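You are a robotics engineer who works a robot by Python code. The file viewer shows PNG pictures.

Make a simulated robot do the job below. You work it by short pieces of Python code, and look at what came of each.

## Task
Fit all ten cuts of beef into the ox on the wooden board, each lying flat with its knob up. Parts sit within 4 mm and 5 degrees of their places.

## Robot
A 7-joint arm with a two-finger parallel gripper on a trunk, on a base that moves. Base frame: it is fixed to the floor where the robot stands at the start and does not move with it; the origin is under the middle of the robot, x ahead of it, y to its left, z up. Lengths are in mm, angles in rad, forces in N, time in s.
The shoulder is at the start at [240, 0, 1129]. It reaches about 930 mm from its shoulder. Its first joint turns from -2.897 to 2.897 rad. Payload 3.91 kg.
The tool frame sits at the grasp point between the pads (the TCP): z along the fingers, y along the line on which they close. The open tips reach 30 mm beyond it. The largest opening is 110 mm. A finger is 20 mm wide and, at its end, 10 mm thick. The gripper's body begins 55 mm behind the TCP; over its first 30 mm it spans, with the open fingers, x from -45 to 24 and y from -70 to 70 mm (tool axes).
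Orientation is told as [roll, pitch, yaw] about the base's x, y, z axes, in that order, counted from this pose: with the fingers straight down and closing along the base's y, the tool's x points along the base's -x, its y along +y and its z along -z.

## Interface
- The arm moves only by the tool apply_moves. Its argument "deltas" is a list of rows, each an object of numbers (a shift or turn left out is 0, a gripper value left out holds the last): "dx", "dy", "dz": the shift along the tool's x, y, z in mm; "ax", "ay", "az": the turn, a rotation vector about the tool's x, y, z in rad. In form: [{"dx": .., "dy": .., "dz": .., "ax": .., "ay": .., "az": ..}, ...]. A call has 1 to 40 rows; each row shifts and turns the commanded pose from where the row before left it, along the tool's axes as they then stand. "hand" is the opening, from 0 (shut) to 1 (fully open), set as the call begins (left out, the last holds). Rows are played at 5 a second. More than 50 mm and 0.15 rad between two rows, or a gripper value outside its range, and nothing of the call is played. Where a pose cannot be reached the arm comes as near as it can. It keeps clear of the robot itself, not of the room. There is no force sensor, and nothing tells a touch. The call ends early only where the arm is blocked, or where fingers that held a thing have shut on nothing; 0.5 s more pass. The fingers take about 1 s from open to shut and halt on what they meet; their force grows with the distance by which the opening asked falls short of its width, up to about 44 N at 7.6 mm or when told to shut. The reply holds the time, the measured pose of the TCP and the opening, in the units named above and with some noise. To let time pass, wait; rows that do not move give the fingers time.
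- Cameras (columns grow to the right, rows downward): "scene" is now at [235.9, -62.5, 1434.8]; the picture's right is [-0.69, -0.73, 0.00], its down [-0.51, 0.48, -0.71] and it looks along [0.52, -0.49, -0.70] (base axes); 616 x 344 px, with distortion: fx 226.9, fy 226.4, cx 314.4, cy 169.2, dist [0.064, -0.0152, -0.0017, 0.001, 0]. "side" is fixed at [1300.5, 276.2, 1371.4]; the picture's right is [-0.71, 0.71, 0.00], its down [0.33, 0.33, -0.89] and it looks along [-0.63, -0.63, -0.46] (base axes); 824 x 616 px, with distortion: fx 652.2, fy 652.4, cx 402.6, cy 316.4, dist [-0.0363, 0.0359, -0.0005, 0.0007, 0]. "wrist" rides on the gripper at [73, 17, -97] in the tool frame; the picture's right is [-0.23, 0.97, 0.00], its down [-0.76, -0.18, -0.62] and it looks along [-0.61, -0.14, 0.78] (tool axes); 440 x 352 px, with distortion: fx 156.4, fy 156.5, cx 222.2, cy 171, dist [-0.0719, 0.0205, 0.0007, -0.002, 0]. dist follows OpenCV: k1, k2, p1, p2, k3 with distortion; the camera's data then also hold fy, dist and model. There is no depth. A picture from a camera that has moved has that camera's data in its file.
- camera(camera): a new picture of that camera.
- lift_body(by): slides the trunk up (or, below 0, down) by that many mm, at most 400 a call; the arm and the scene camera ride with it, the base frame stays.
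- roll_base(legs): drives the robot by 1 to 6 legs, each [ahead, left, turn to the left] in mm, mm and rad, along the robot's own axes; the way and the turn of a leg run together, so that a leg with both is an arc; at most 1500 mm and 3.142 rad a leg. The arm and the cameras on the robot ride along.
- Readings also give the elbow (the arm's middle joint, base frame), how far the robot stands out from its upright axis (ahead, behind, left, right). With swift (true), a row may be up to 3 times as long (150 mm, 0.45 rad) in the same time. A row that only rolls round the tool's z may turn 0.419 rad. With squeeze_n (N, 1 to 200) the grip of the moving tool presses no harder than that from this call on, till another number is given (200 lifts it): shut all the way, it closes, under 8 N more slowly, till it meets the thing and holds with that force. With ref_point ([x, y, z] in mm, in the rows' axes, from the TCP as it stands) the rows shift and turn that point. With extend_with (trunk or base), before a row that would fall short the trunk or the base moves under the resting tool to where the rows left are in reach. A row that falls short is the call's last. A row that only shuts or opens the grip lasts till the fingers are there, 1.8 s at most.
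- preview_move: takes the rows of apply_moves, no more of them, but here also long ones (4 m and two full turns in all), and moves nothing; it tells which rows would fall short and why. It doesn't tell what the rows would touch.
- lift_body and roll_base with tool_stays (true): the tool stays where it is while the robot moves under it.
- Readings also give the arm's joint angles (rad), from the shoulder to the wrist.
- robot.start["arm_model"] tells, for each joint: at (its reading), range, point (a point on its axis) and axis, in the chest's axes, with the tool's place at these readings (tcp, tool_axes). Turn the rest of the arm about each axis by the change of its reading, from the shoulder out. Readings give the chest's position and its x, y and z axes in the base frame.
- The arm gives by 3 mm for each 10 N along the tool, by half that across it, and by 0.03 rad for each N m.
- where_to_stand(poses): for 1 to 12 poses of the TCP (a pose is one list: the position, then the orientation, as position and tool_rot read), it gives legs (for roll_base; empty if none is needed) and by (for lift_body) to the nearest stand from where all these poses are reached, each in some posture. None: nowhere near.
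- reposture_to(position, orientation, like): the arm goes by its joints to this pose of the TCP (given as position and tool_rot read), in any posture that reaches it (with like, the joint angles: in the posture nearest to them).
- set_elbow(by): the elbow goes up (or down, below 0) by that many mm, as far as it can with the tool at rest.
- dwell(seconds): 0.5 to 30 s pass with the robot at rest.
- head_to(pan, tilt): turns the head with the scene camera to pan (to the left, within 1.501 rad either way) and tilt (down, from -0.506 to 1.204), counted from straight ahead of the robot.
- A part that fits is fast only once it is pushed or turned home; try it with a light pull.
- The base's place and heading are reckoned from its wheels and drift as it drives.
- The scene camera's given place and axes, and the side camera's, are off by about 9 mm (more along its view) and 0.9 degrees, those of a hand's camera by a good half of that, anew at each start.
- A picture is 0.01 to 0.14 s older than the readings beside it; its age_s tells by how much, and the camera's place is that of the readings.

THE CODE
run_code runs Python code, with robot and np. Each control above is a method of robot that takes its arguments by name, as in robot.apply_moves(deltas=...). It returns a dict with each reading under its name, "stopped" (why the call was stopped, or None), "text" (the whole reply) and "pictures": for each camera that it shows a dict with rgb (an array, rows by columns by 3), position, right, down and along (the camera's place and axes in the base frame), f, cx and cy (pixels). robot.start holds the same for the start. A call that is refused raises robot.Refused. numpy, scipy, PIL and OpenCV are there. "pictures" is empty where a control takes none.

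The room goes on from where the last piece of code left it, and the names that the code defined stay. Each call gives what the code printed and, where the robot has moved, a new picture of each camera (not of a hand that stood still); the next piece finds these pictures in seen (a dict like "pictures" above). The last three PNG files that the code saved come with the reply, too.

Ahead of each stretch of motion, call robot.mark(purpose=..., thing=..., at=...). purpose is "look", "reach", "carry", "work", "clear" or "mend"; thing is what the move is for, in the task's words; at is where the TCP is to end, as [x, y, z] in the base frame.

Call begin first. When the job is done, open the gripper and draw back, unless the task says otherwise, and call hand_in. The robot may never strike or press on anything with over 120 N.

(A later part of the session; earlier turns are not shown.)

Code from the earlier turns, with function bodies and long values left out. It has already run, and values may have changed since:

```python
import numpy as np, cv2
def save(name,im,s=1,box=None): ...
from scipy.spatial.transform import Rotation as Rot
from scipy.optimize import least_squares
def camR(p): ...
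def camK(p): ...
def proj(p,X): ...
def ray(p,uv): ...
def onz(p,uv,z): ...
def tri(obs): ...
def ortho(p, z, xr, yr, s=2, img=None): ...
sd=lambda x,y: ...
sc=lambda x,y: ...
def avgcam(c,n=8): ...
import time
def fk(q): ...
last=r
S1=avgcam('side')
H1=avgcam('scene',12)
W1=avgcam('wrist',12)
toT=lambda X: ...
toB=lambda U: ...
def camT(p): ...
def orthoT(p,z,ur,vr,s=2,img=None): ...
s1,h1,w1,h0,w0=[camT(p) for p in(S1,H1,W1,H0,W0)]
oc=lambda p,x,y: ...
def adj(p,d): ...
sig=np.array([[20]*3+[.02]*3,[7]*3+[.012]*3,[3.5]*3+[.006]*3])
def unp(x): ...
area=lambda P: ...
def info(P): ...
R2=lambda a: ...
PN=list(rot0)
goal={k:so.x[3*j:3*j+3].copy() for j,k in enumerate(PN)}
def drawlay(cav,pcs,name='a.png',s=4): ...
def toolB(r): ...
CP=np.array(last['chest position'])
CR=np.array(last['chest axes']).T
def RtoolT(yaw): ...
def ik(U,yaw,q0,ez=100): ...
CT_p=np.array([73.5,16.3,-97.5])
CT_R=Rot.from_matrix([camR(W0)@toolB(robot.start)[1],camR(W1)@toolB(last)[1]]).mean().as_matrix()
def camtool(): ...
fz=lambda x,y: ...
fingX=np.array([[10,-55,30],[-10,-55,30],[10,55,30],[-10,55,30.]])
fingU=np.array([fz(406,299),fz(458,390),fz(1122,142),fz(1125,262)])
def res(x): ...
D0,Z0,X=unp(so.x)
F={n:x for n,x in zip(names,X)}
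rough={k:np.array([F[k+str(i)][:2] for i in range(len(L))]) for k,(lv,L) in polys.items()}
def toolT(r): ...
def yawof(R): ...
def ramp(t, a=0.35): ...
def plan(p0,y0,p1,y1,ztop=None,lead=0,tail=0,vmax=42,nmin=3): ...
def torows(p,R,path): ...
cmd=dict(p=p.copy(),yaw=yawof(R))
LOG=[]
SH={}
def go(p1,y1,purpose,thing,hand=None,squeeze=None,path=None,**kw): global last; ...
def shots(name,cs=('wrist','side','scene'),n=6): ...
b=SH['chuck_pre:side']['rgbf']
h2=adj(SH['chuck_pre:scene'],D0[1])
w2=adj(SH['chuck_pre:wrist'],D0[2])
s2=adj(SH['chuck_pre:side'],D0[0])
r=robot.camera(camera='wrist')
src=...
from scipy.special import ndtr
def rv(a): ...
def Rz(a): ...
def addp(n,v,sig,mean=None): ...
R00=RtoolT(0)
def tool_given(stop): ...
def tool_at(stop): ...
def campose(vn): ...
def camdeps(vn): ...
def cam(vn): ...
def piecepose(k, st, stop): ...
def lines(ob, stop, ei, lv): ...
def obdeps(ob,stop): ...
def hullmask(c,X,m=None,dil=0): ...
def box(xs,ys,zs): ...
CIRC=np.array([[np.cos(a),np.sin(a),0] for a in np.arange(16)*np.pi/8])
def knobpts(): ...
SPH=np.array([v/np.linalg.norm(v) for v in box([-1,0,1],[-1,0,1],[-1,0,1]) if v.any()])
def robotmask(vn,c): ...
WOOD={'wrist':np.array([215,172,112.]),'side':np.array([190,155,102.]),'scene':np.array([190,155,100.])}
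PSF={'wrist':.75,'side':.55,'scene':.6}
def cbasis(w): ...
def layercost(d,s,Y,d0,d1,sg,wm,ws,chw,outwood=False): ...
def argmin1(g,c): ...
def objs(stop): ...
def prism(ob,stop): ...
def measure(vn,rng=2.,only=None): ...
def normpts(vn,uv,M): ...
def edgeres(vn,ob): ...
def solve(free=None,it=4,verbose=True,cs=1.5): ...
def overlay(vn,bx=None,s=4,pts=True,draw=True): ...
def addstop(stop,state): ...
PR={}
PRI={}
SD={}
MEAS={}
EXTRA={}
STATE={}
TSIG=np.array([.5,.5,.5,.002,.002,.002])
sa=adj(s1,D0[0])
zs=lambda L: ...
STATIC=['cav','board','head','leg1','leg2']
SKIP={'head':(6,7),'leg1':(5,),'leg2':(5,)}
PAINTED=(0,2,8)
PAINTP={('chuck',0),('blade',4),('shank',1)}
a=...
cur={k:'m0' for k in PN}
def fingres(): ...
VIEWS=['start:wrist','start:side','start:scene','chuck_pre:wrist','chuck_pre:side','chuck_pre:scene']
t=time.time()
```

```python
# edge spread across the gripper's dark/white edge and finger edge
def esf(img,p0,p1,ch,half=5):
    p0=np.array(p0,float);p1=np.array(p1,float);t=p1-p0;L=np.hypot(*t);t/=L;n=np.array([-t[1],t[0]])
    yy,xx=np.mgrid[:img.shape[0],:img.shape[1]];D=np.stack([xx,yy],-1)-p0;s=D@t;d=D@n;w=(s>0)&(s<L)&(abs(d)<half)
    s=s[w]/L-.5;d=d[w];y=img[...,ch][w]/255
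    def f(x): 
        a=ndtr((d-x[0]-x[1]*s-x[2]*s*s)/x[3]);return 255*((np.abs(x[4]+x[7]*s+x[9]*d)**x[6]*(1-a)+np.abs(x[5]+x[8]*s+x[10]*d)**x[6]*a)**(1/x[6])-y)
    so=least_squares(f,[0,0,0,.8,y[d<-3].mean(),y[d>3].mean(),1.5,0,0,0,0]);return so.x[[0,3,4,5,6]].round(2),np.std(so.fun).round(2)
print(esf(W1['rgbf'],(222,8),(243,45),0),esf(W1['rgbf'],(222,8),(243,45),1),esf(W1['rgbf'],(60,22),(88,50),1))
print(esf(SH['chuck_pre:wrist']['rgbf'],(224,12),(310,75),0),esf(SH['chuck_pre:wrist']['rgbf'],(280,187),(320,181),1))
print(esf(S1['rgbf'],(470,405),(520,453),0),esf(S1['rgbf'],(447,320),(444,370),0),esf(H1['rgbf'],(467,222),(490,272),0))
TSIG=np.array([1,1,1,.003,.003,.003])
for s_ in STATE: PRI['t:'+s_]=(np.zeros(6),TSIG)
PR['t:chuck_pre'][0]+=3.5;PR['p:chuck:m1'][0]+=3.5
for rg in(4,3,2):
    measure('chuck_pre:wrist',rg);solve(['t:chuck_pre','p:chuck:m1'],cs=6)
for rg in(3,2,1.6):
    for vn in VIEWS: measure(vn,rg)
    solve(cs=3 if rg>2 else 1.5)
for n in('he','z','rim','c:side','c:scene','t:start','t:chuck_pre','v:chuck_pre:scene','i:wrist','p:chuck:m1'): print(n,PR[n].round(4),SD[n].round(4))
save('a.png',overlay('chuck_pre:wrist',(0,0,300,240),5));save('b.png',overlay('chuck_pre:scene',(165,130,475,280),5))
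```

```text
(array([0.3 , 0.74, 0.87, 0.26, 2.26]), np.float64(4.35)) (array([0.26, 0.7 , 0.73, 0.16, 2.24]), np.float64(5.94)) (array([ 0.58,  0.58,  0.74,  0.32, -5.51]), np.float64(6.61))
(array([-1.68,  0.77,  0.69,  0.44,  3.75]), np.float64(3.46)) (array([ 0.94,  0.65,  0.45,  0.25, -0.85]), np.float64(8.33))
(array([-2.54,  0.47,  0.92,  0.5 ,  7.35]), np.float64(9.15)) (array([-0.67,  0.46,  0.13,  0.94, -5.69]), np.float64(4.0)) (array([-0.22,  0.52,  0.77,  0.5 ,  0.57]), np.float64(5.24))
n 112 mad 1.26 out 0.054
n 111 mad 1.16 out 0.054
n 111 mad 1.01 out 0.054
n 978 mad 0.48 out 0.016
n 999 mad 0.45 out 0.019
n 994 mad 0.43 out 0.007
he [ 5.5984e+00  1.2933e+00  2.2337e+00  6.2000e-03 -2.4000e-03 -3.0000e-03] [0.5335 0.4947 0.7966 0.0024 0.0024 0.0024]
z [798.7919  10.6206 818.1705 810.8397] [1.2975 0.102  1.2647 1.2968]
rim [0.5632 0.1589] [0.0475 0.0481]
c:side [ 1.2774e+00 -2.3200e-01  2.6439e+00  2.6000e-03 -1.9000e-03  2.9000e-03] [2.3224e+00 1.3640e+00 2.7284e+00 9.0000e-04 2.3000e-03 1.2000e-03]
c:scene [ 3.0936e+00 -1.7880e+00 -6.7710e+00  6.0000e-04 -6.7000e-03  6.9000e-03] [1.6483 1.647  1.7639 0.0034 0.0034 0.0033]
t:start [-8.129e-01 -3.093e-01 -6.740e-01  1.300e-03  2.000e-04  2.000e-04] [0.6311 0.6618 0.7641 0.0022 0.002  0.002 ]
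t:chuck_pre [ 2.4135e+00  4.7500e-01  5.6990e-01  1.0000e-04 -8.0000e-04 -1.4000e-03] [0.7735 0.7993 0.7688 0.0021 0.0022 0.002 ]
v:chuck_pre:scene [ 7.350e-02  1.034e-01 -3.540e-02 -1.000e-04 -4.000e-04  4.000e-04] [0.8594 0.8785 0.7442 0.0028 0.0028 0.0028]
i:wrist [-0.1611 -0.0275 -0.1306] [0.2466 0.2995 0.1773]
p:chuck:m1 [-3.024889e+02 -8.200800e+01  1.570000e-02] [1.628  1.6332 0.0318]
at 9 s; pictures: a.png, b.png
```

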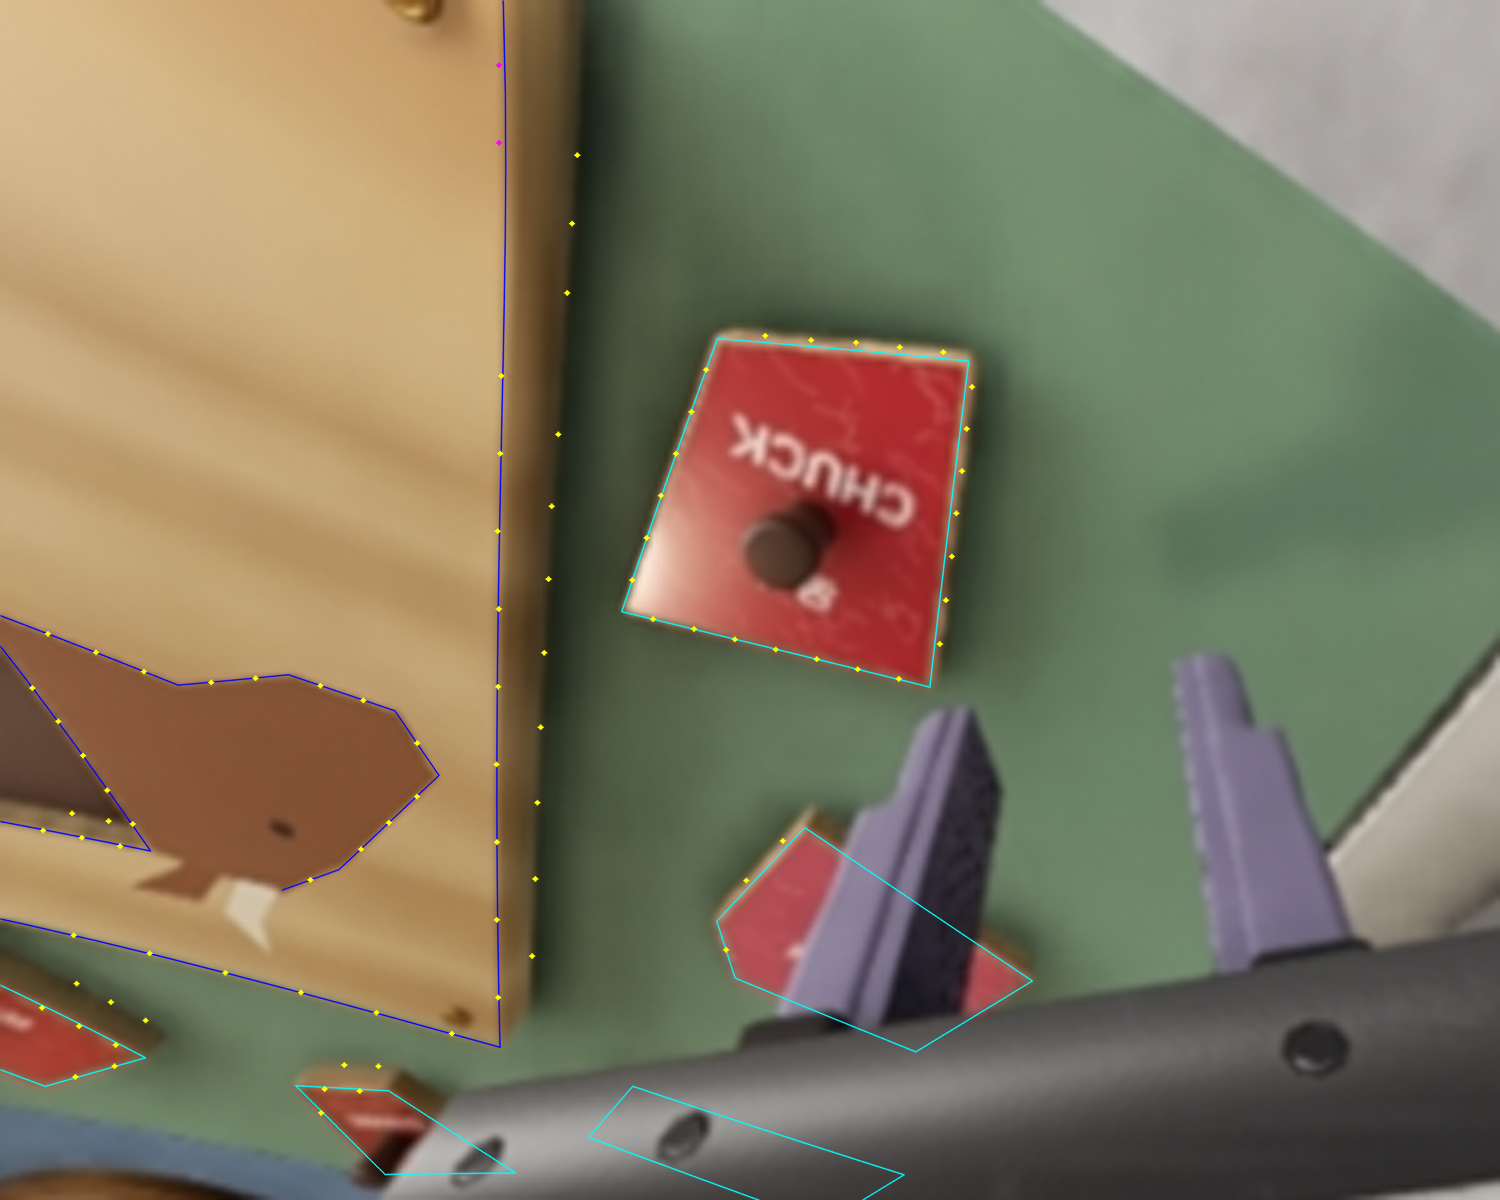

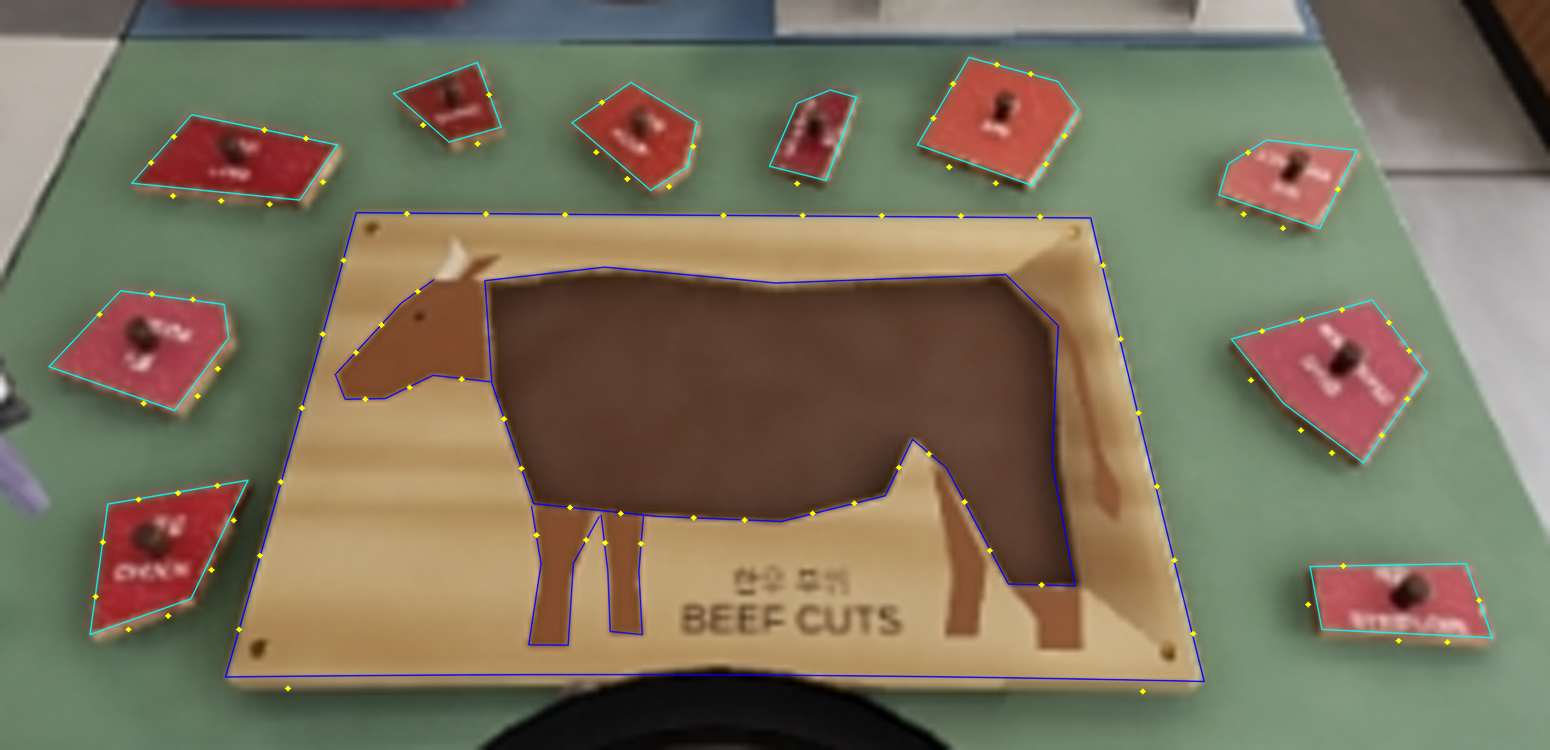

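```python
src=src.replace("Cb=cbasis(WOOD[kind]);img=SH[vn]['rgbf']@Cb.T","Cb=cbasis(lin(WOOD[kind]));img=lin(SH[vn]['rgbf'])@Cb.T").replace("wm=Cb@WOOD[kind]","wm=Cb@lin(WOOD[kind])")
src+=r'''
def lin(x): return 255*(np.asarray(x,float)/255)**GAM
def stats():
    for kind in('wrist','side','scene'):
        T={}
        for (vn,ob),M in MEAS.items():
            if vn.endswith(kind):
                for t,d in zip(M['ty'],M['d']): T.setdefault(t,[]).append(d)
        print(kind,' '.join('%d:%d %.2f/%.2f'%(t,len(v),np.median(v),1.48*np.median(abs(v-np.median(v)))) for t,v in sorted(T.items())))
def knobsil(c,p,R,kp,bx,ss=6):
    x0,y0,x1,y1=bx;m=np.zeros(((y1-y0)*ss,(x1-x0)*ss),np.uint8);C=np.array([[np.cos(a),np.sin(a),0] for a in np.arange(32)*np.pi/16])
    r1,r2,h1,h2,h3=kp
    for X in(np.vstack([C*r1,C*r1+[0,0,h1]]),np.vstack([C*r1+[0,0,h1-2.5],C*r2+[0,0,h1],C*r2+[0,0,h2],C*r2*.6+[0,0,h3]])):
        uv=(proj(c,X@R.T+p)-[x0,y0]+.5)*ss-.5;cv2.fillConvexPoly(m,cv2.convexHull(np.int32(uv*16)),255,cv2.LINE_8,4)
    m=cv2.GaussianBlur(m.astype(np.float32)/255,(0,0),.65*ss)
    return cv2.resize(m,(x1-x0,y1-y0),interpolation=cv2.INTER_AREA)
def knobres(vn,k):
    stop=vn.split(':')[0];c=cam(vn);p,R=piecepose(k,STATE[stop][k],stop);uv=proj(c,knobpts()@R.T+p)
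    bx=(*(uv.min(0)-3).astype(int),*(uv.max(0)+4).astype(int));I=lin(SH[vn]['rgbf'][bx[1]:bx[3],bx[0]:bx[2]]);Y=(I[...,0]-I[...,1]*.9).ravel()
    yy,xx=np.mgrid[:I.shape[0],:I.shape[1]];xx=xx.ravel()/10;yy=yy.ravel()/10
    g=robotmask(vn,c)[bx[1]:bx[3],bx[0]:bx[2]].ravel()==0
    G=onz(c,np.c_[xx*10+bx[0],yy*10+bx[1]],p[2])
    def f(d,kp):
        q=p+R@np.r_[d,0];m=knobsil(c,q,R,kp,bx).ravel();ao=np.exp(-np.maximum(np.linalg.norm(G-q,axis=1)-6,0)/6)
        B=np.c_[m,1-m,(1-m)*xx,(1-m)*yy,(1-m)*ao][g]
        return B@np.linalg.lstsq(B,Y[g],rcond=None)[0]-Y[g]
    return f
def gn(f,x,h=.25,it=10):
    x=np.array(x,float)
    for i in range(it):
        r=f(x);J=np.array([(f(x+e*h)-f(x-e*h))/2/h for e in np.eye(len(x))]).T;x-=np.clip(np.linalg.solve(J.T@J+20*np.eye(len(x)),J.T@r),-1,1)
    return x,np.std(f(x))
def recentre(k,d):
    PR['s:'+k]-=np.tile(d,len(PR['s:'+k])//2);PRI['s:'+k]=(PR['s:'+k].copy(),PRI['s:'+k][1])
    for n in PR:
        if n.startswith('p:'+k+':'): PR[n][:2]+=R2(PR[n][2])@d;PRI[n][0][:3]=PR[n][:3]
def centroid(P):
    Q=np.roll(P,-1,0);c=P[:,0]*Q[:,1]-P[:,1]*Q[:,0];return ((P+Q)*c[:,None]).sum(0)/3/c.sum()
SP=lambda k:PR['s:'+k].reshape(-1,2)
'''
exec(src)
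np.set_printoptions(suppress=True,linewidth=170)
PRI['rim']=(np.array([.6,.2]),np.array([.2,.15]))
for GAM in(1.0,1.6,2.2):
    for rg in(2,1.6,1.6):
        for vn in VIEWS: measure(vn,rg)
        solve(it=2,verbose=False)
    print(GAM,PR['z'].round(2),PR['rim'].round(2),info(SP('board')),area(SP('cav'))-sum(area(SP(k)) for k in PN));solve(it=1);stats()
print({k:centroid(SP(k)).round(1) for k in PN})
fs=[knobres('start:side','loin'),knobres('start:side','round'),knobres('chuck_pre:wrist','chuck')]
x,sd_=gn(lambda x:np.concatenate([f(x[5+2*i:7+2*i],x[:5]) for i,f in enumerate(fs)]),[5.5,7,16,21,23]+[0]*6);print(x.round(2),sd_)
```

```text
1.0 [798.41  10.97 817.97 810.67] [ 0.23 -0.06] (array([496.9, 297.6, 496.4, 297.3]), array([ -0.1,  90. , 179.9, -90.1])) 1094.9449405009145
n 994 mad 0.45 out 0.01
wrist 0:70 -0.01/0.06 1:15 0.36/0.17 2:24 -0.10/0.21 5:34 -0.06/0.11 6:52 -0.03/0.09 7:16 -0.20/0.18 8:16 0.02/0.32
side 0:105 0.02/0.09 1:64 -0.07/0.16 2:58 -0.06/0.25 5:10 -0.13/0.06 6:107 0.01/0.08 7:117 0.07/0.10 8:115 -0.01/0.14
scene 0:83 0.00/0.10 1:3 0.05/0.01 5:52 -0.06/0.19 6:53 -0.08/0.16
1.6 [798.31  11.08 817.85 810.95] [ 0.12 -0.01] (array([496.1, 297.3, 496. , 297. ]), array([ -0.1,  90.1, 180. , -90. ])) 1982.3253741620938
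n 964 mad 0.48 out 0.005
wrist 0:70 -0.02/0.07 1:5 0.31/0.06 2:21 -0.04/0.26 5:34 -0.03/0.11 6:50 -0.01/0.12 7:17 -0.11/0.06 8:17 0.01/0.17
side 0:104 0.02/0.07 1:58 -0.17/0.39 2:61 -0.06/0.23 5:10 -0.08/0.04 6:103 0.02/0.07 7:117 0.03/0.13 8:110 0.03/0.19
scene 0:83 0.00/0.09 1:3 -0.03/0.01 5:51 -0.03/0.14 6:50 -0.03/0.15
2.2 [797.96  11.29 817.75 811.54] [-0.02 -0.04] (array([496.4, 297.1, 495.6, 296.6]), array([  -0.1,   90.2, -180. ,  -90. ])) 2727.327183000525
n 911 mad 0.5 out 0.005
wrist 0:70 -0.01/0.06 1:3 0.51/0.02 2:20 -0.03/0.27 5:33 -0.04/0.10 6:51 -0.00/0.13 7:16 -0.05/0.08 8:13 -0.00/0.22
side 0:107 0.01/0.09 1:33 -0.25/0.51 2:60 -0.08/0.21 5:10 -0.09/0.03 6:105 0.02/0.10 7:114 0.04/0.15 8:90 0.07/0.24
scene 0:83 -0.01/0.10 1:3 -0.06/0.02 5:52 -0.04/0.13 6:48 -0.02/0.14
{'chuck': array([0.4, 0.4]), 'loin': array([ 0.6, -0.1]), 'blade': array([ 0.3, -1. ]), 'rib': array([ 0.3, -0.3]), 'shank': array([-0.2,  0.4]), 'round': array([ 0.9, -0.7]), 'rump': array([0.6, 0.4]), 'brisket': array([0.9, 1.6]), 'strip': array([2.3, 0.1]), 'tender': array([-0.5,  0.1])}
[ 5.84  7.32 15.8  20.44 23.33 -1.59 -0.18  2.73 -1.26 -0.37  0.08] 11.644011203189319
at 9 s; pictures: none, as the robot has not moved
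```

```python
src=src.replace("Cb=cbasis(lin(WOOD[kind]));img=lin(SH[vn]['rgbf'])@Cb.T","Cb=cbasis(lin(WOOD[kind],kind));img=lin(SH[vn]['rgbf'],kind)@Cb.T").replace("wm=Cb@lin(WOOD[kind])","wm=Cb@lin(WOOD[kind],kind)").replace("def lin(x): return 255*(np.asarray(x,float)/255)**GAM","def lin(x,kind='wrist'): return 255*(np.asarray(x,float)/255)**GAM[kind]").replace("(1 if kind=='wrist' else 1.5)","(1 if kind=='wrist' else 2.5)")
src+=r'''
def plan(p0,y0,p1,y1,ztop=None,lead=0,tail=0,vmax=42,nmin=3):
    p0=np.array(p0,float);p1=np.array(p1,float)
    d=np.linalg.norm((p1-p0)[:2 if ztop is not None else 3])
    n=int(np.ceil(max(d/vmax*1.46,abs(y1-y0)/.145*1.46,nmin)));Nn=n+lead+tail
    out=[]
    for i in range(1,Nn+1):
        s=ramp((i-lead)/n);p=p0+(p1-p0)*s
        if ztop is None: p[2]=p0[2]+(p1[2]-p0[2])*ramp(i/Nn)
        else:
            nu=min(lead+2,Nn);nd=min(tail+2,Nn)
            p[2]=p0[2]+(ztop-p0[2])*ramp(i/nu)+(p1[2]-ztop)*ramp((i-Nn+nd)/nd)
        out.append((p,y0+(y1-y0)*s))
    return out
def aim(stop,p,yaw=None):
    # command that brings the tool, as seen at this stop, to p (and yaw) of the model
    q,R=tool_at(stop);c=SH[stop+':wrist']['cmd']
    return c['p']+np.array(p)-q,(c['yaw'] if yaw is None else c['yaw']+wrap(yaw-yawof(R)))
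def wrap(a): return (a+np.pi)%(2*np.pi)-np.pi
def tinfo(stop):
    q,R=tool_at(stop);c=SH[stop+':wrist']['cmd'];E=Rot.from_matrix(R@RtoolT(c['yaw']).T).as_rotvec()
    print(stop,'tool',q.round(2),'-cmd',(q-c['p']).round(2),(E*1e3).round(1),'corr',PR['t:'+stop][:3].round(2),(PR['t:'+stop][3:]*1e3).round(1))
def fitstop(stop,extra=(),rgs=(4,3,2,1.6)):
    for rg in rgs:
        measure(stop+':wrist',rg);solve(['t:'+stop,*extra],it=3,cs=max(1.5,rg*1.5-1),verbose=rg==rgs[-1])
    tinfo(stop)
'''
exec(src);GAM=dict(wrist=2.0,side=1.5,scene=1.5)
PRI['rim']=(np.array([.5,.15]),np.array([.03,.03]))
for rg in(2,1.6):
    for vn in VIEWS: measure(vn,rg)
    solve(it=2)
f=knobres('chuck_pre:wrist','chuck');KP=np.array([5.9,7.3,16,20.5,23.3])
d,_=gn(lambda x:f(x,KP),[0,0]);print(d,centroid(SP('chuck')));recentre('chuck',d)
for k in PN:
    if k!='chuck': recentre(k,centroid(SP(k))*.6)
tinfo('chuck_pre');p,_=piecepose('chuck','m1','chuck_pre');print(p,PR['z'])
tp,ty=aim('chuck_pre',p+[0,0,35])
go(tp,ty,'reach','chuck cut of beef',ztop=cmd['p'][2],tail=3)
shots('chuck_at');addstop('chuck_at',cur);PR['t:chuck_at'][:]=PR['t:chuck_pre'];fitstop('chuck_at')
save('a.png',overlay('chuck_at:wrist',(40,0,340,240),5))
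```

```text
n 938 mad 0.39 out 0.004
n 977 mad 0.33 out 0.0
[-0.23813305  0.16790415] [0.46179766 0.52404103]
chuck_pre tool [-368.19  -89.16  890.29] -cmd [ 1.59 -1.72  0.19] [ 2.6 -3.1  0.3] corr [2.3  0.38 0.49] [ 1.3 -0.7 -2.3]
[-302.97075755  -81.99890887  809.43538309] [798.71507549  10.72030759 818.0662637  811.42230548]
rows 6 stopped None at [-305.5  -80.   843.9] err [-0.97  0.28 -0.34] rot err [3.6 0.4 1.9] w 36.2 q [-1.951, 1.532, 1.772, 2.117, 1.707, 1.417, 2.262] t 10.4
cam in tool [ 76.3   16.82 -97.46] [-4.4 -0.4  0.2]
n 68 mad 1.28 out 0.088
chuck_at tool [-302.99  -80.19  844.51] -cmd [1.58 0.09 0.27] [2.7 1.7 3.9] corr [0.99 2.68 0.98] [3.1 3.1 1.6]
at 10 s; pictures: scene, wrist, side, a.png
```

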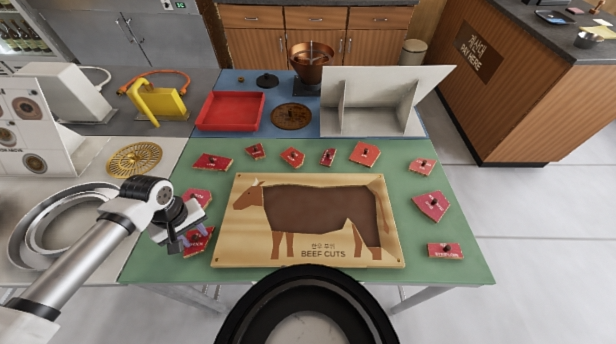

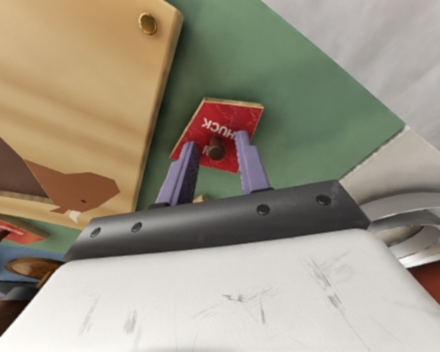

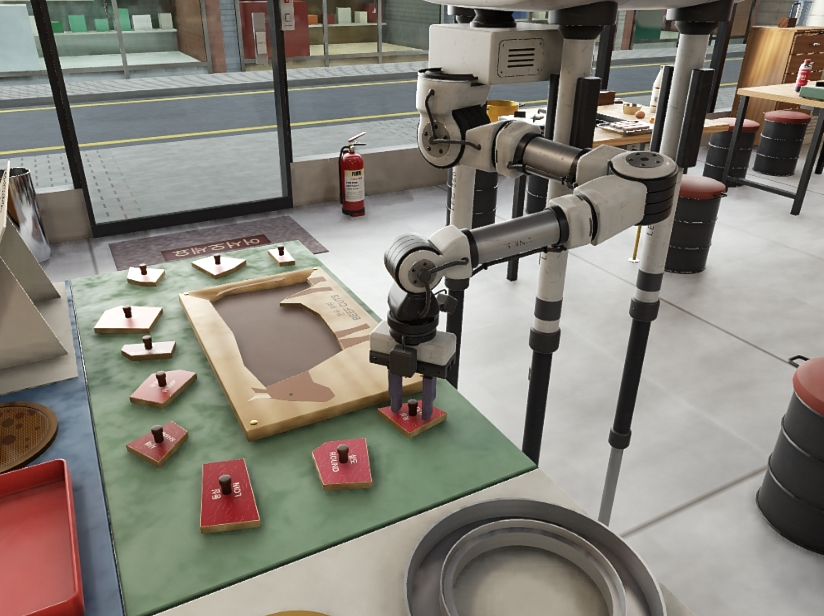

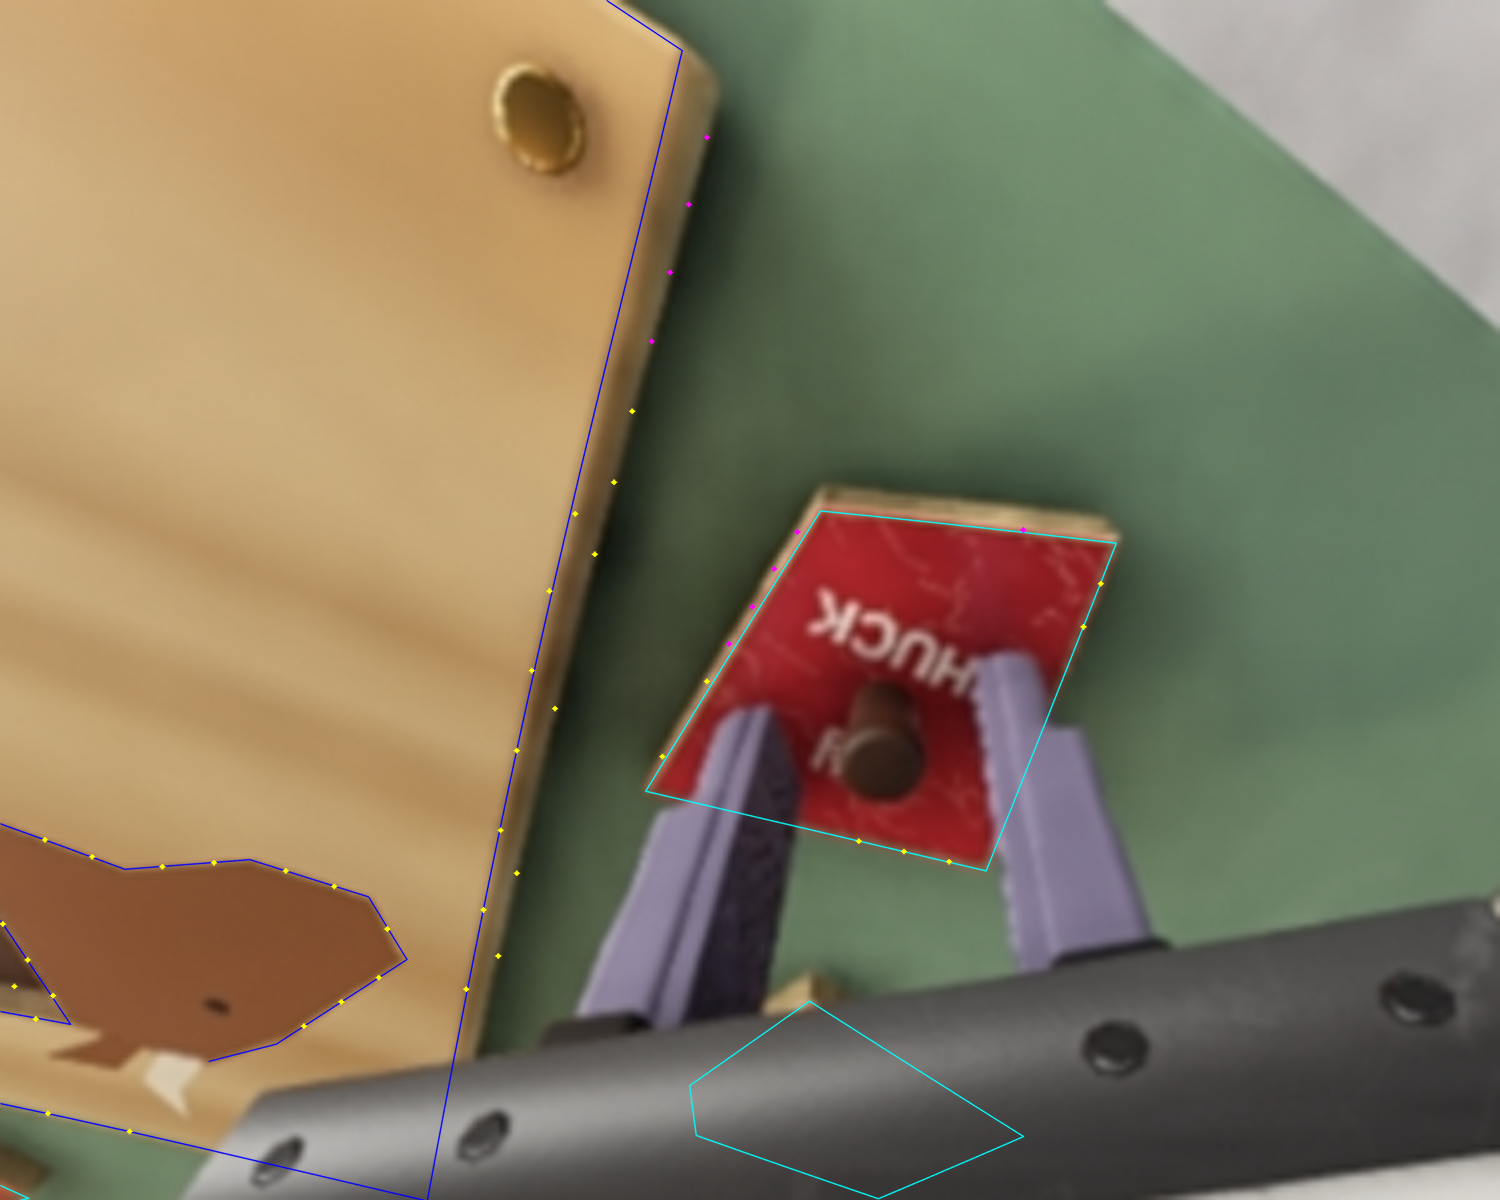

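```python
def profile(vn,ob,e,t0,t1,W=520,H=400,R=8):
    c=cam(vn);stop=vn.split(':')[0];A,B=lines(ob,stop,np.array([e]*3),np.arange(3))
    tt=np.linspace(t0,t1,40);U=proj(c,A[1]+(B[1]-A[1])*tt[:,None]);tv=U[-1]-U[0];L=np.hypot(*tv);tv/=L;nv=np.array([tv[1],-tv[0]])
    X=A+(B-A)*(t0+t1)/2;ed=B[1]-A[1];ed/=np.linalg.norm(ed);n3=np.array([ed[1],-ed[0],0])*(-1 if ob[0]=='cav' else 1);Q=proj(c,np.vstack([X,X[1]+n3]))
    if nv@(Q[3]-Q[1])<0:nv=-nv
    I=SH[vn]['rgbf'];yy,xx=np.mgrid[:I.shape[0],:I.shape[1]];D=np.stack([xx,yy],-1)-U[0];s=D@tv;d=D@nv-np.interp(s,(U-U[0])@tv,(U-U[0])@nv);w=(s>0)&(s<L)&(abs(d-1)<R)
    im=np.full((H,W,3),255,np.uint8);fx=lambda d:int((d-1+R)/2/R*W)
    for g in range(-R,R+2):cv2.line(im,(fx(g),0),(fx(g),H),(225,225,225))
    for i in range(3):cv2.line(im,(fx(nv@(Q[i]-Q[1])),0),(fx(nv@(Q[i]-Q[1])),H),[(255,150,150),(0,0,0),(150,150,0)][i])
    for dd,y in zip(d[w],I[w]):
        for ch in range(3):cv2.circle(im,(fx(dd),int(H-y[ch]/255*H)),1,[(255,0,0),(0,160,0),(0,0,255)][ch],-1)
    cv2.putText(im,'%s %s %d'%(vn,ob[0],e),(5,15),0,.5,(0,0,0));return im
ob=('chuck','m1');v='chuck_at:wrist';v2='chuck_pre:wrist'
ims=[profile(v,ob,1,.15,.85),profile(v,ob,2,.1,.5),profile(v,ob,0,.05,.3),profile(v,ob,3,.55,.9),profile(v2,ob,1,.15,.85),profile(v2,ob,0,.1,.5),profile(v2,ob,2,.05,.4),profile(v2,ob,3,.5,.9),profile('start:side',('loin','m0'),0,.1,.9)]
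save('a.png',np.vstack([np.hstack(ims[i:i+3]) for i in(0,3,6)]))
save('b.png',cv2.resize(SH[v]['rgb'][85:185,160:275],None,fx=11,fy=11,interpolation=cv2.INTER_NEAREST))
```

```text
at 10 s; pictures: a.png, b.png
```

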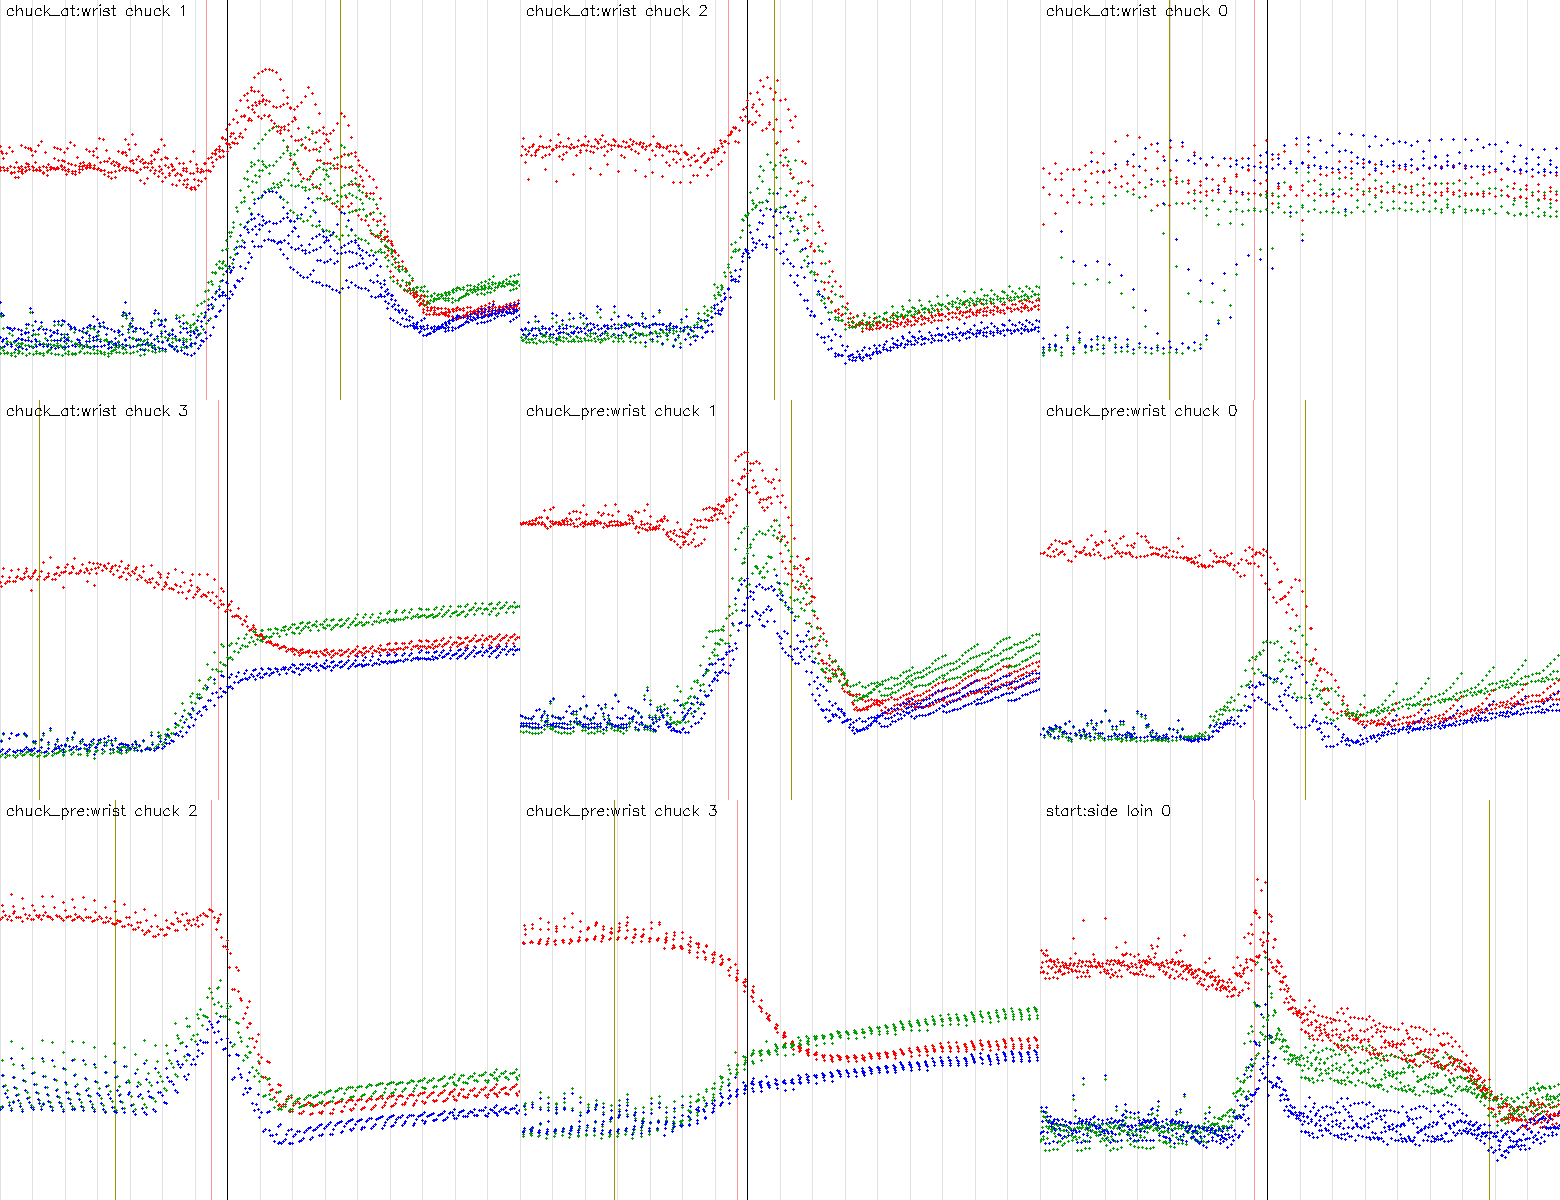

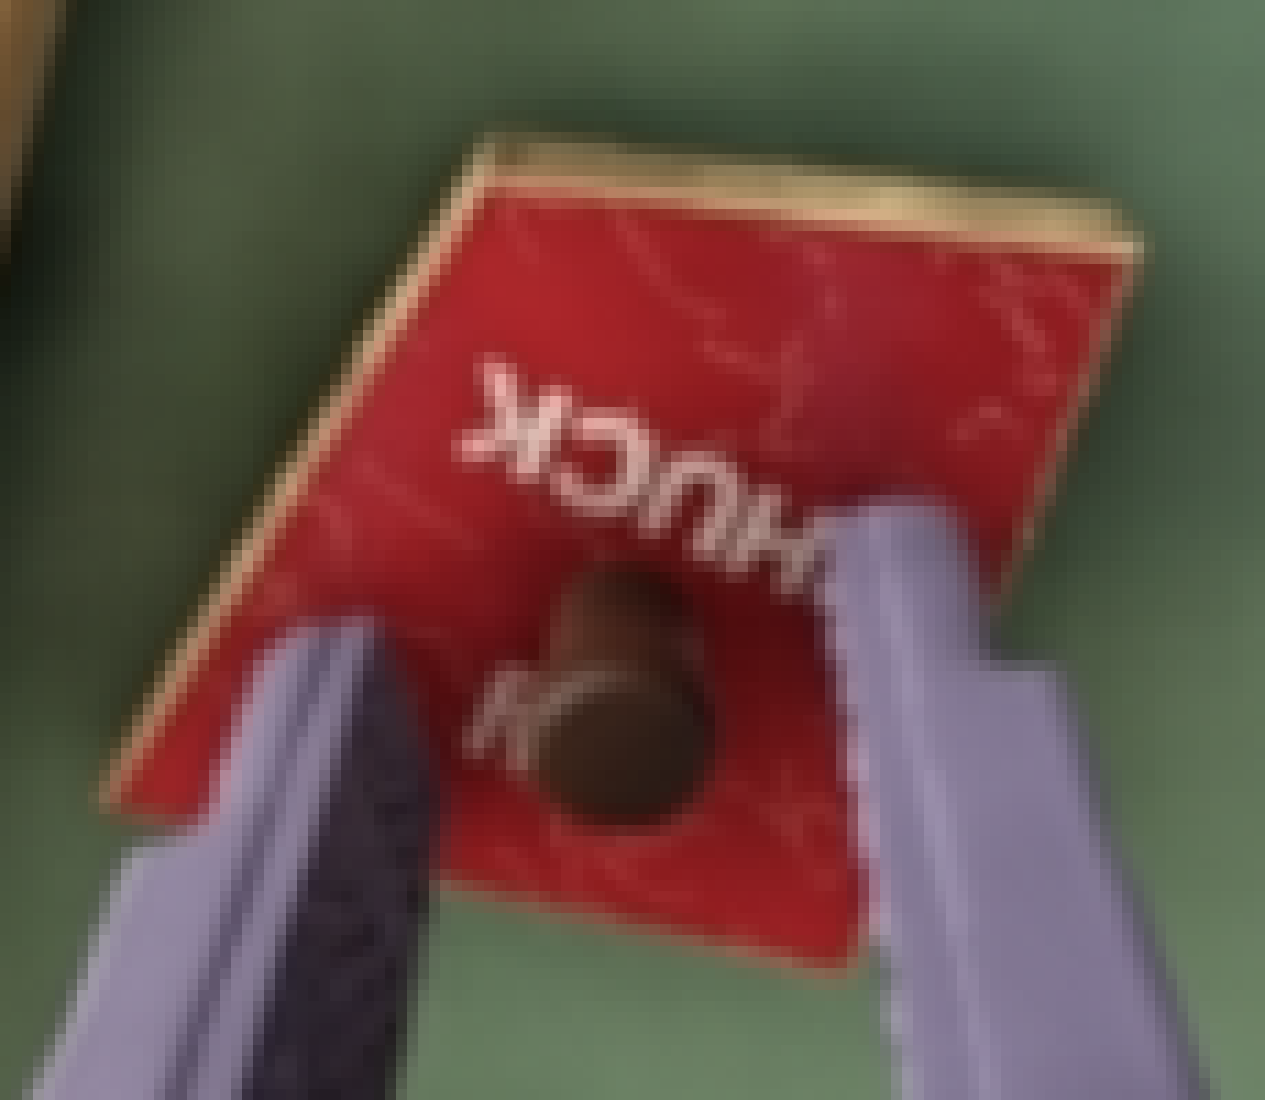

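```python
src=src.replace("np.sqrt(2*var/o[1]*6)","np.sqrt(2*var/o[1]*2)").replace("o[1]**2+.12**2+ex**2","o[1]**2+.1**2+ex**2")
src+=r'''
def addstop(stop,state):
    STATE[stop]=dict(state);p,R=tool_given(stop);W=SH[stop+':wrist'];q,Q=toolT(W['read'])
    m=np.r_[(q-p)/2,(Rot.from_matrix(Q@R.T).as_rotvec()+Rot.from_matrix(RtoolT(W['cmd']['yaw'])@R.T).as_rotvec())/3]
    addp('t:'+stop,PR.get('t:'+stop,m),TSIG,m)
    if stop+':scene' in SH and 'v:'+stop+':scene' not in PR: addp('v:'+stop+':scene',np.zeros(6),np.array([1,1,1,.004,.004,.004]))
def refit(vs=None,n=2,rg=1.6):
    for i in range(n):
        for vn in (VIEWS if vs is None else vs): measure(vn,rg)
        solve(it=2,verbose=i==n-1)
'''
exec(src)
TSIG=np.array([1.2,1.2,1.,.003,.003,.003])
for s_ in list(STATE): addstop(s_,STATE[s_])
addp('rim',[.5,.5],.02)
VIEWS.append('chuck_at:wrist');refit(n=2,rg=2.4);refit();stats()
for s_ in STATE: tinfo(s_)
for n in('he','z','p:chuck:m1'): print(n,PR[n].round(4))
save('a.png',overlay('chuck_at:wrist',(40,0,340,240),5))
q,R=tool_at('chuck_at');dk=R.T@(piecepose('chuck','m1','chuck_at')[0]-q);print('knob in tool',dk)
def grip(thing,hand=0.,squeeze=25,purpose='reach'):
    return go(cmd['p'],cmd['yaw'],purpose,thing,hand=hand,squeeze=squeeze,path=[(cmd['p'],cmd['yaw'])])
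if abs(dk[0])<3 and abs(dk[1])<2.5:
    grip('chuck cut of beef');shots('chuck_grip')
    save('b.png',SH['chuck_grip:wrist']['rgb'],5,(40,0,340,240))
```

```text
n 1100 mad 0.43 out 0.034
n 1095 mad 0.42 out 0.009
wrist 0:93 -0.01/0.06 1:25 0.14/0.40 2:44 -0.06/0.26 5:40 -0.03/0.12 6:62 -0.01/0.05 7:26 -0.01/0.11 8:23 0.05/0.25
side 0:107 0.02/0.11 1:67 -0.08/0.28 2:60 -0.05/0.32 5:10 -0.20/0.23 6:111 0.04/0.12 7:115 0.03/0.10 8:115 0.05/0.21
scene 0:83 -0.00/0.12 1:3 -0.02/0.02 5:58 -0.01/0.20 6:53 -0.04/0.09
start tool [ -70.46   73.93 1066.74] -cmd [-1.07  0.13 -0.16] [0.5 1.9 1.8] corr [-1.1  -0.27 -0.1 ] [1.2 1.2 0.9]
chuck_pre tool [-368.21  -89.87  890.56] -cmd [ 1.58 -2.44  0.46] [ 2.  -1.9  0.6] corr [ 2.28 -0.34  0.76] [ 0.7  0.5 -2. ]
chuck_at tool [-303.41  -79.9   843.77] -cmd [ 1.15  0.38 -0.47] [ 2.5 -1.6  0.2] corr [0.56 2.97 0.24] [ 2.9 -0.2 -2.1]
he [ 5.9014  1.6594  2.5325  0.0055 -0.0021 -0.0014]
z [798.6026  10.5254 818.0419 810.6618]
p:chuck:m1 [-303.0234  -82.511     0.0144]
knob in tool [ 2.27874816  1.47617188 34.63531492]
rows 1 stopped None at [-304.4  -80.3  844.3] err [0.16 0.01 0.06] rot err [5.1 1.7 1.9] w 13.1 q [-1.953, 1.534, 1.772, 2.119, 1.709, 1.417, 2.262] t 12.2
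cam in tool [ 73.5   18.11 -97.61] [-5.8 -1.5 -0.4]
at 12 s; pictures: scene, wrist, side, a.png, b.png
```

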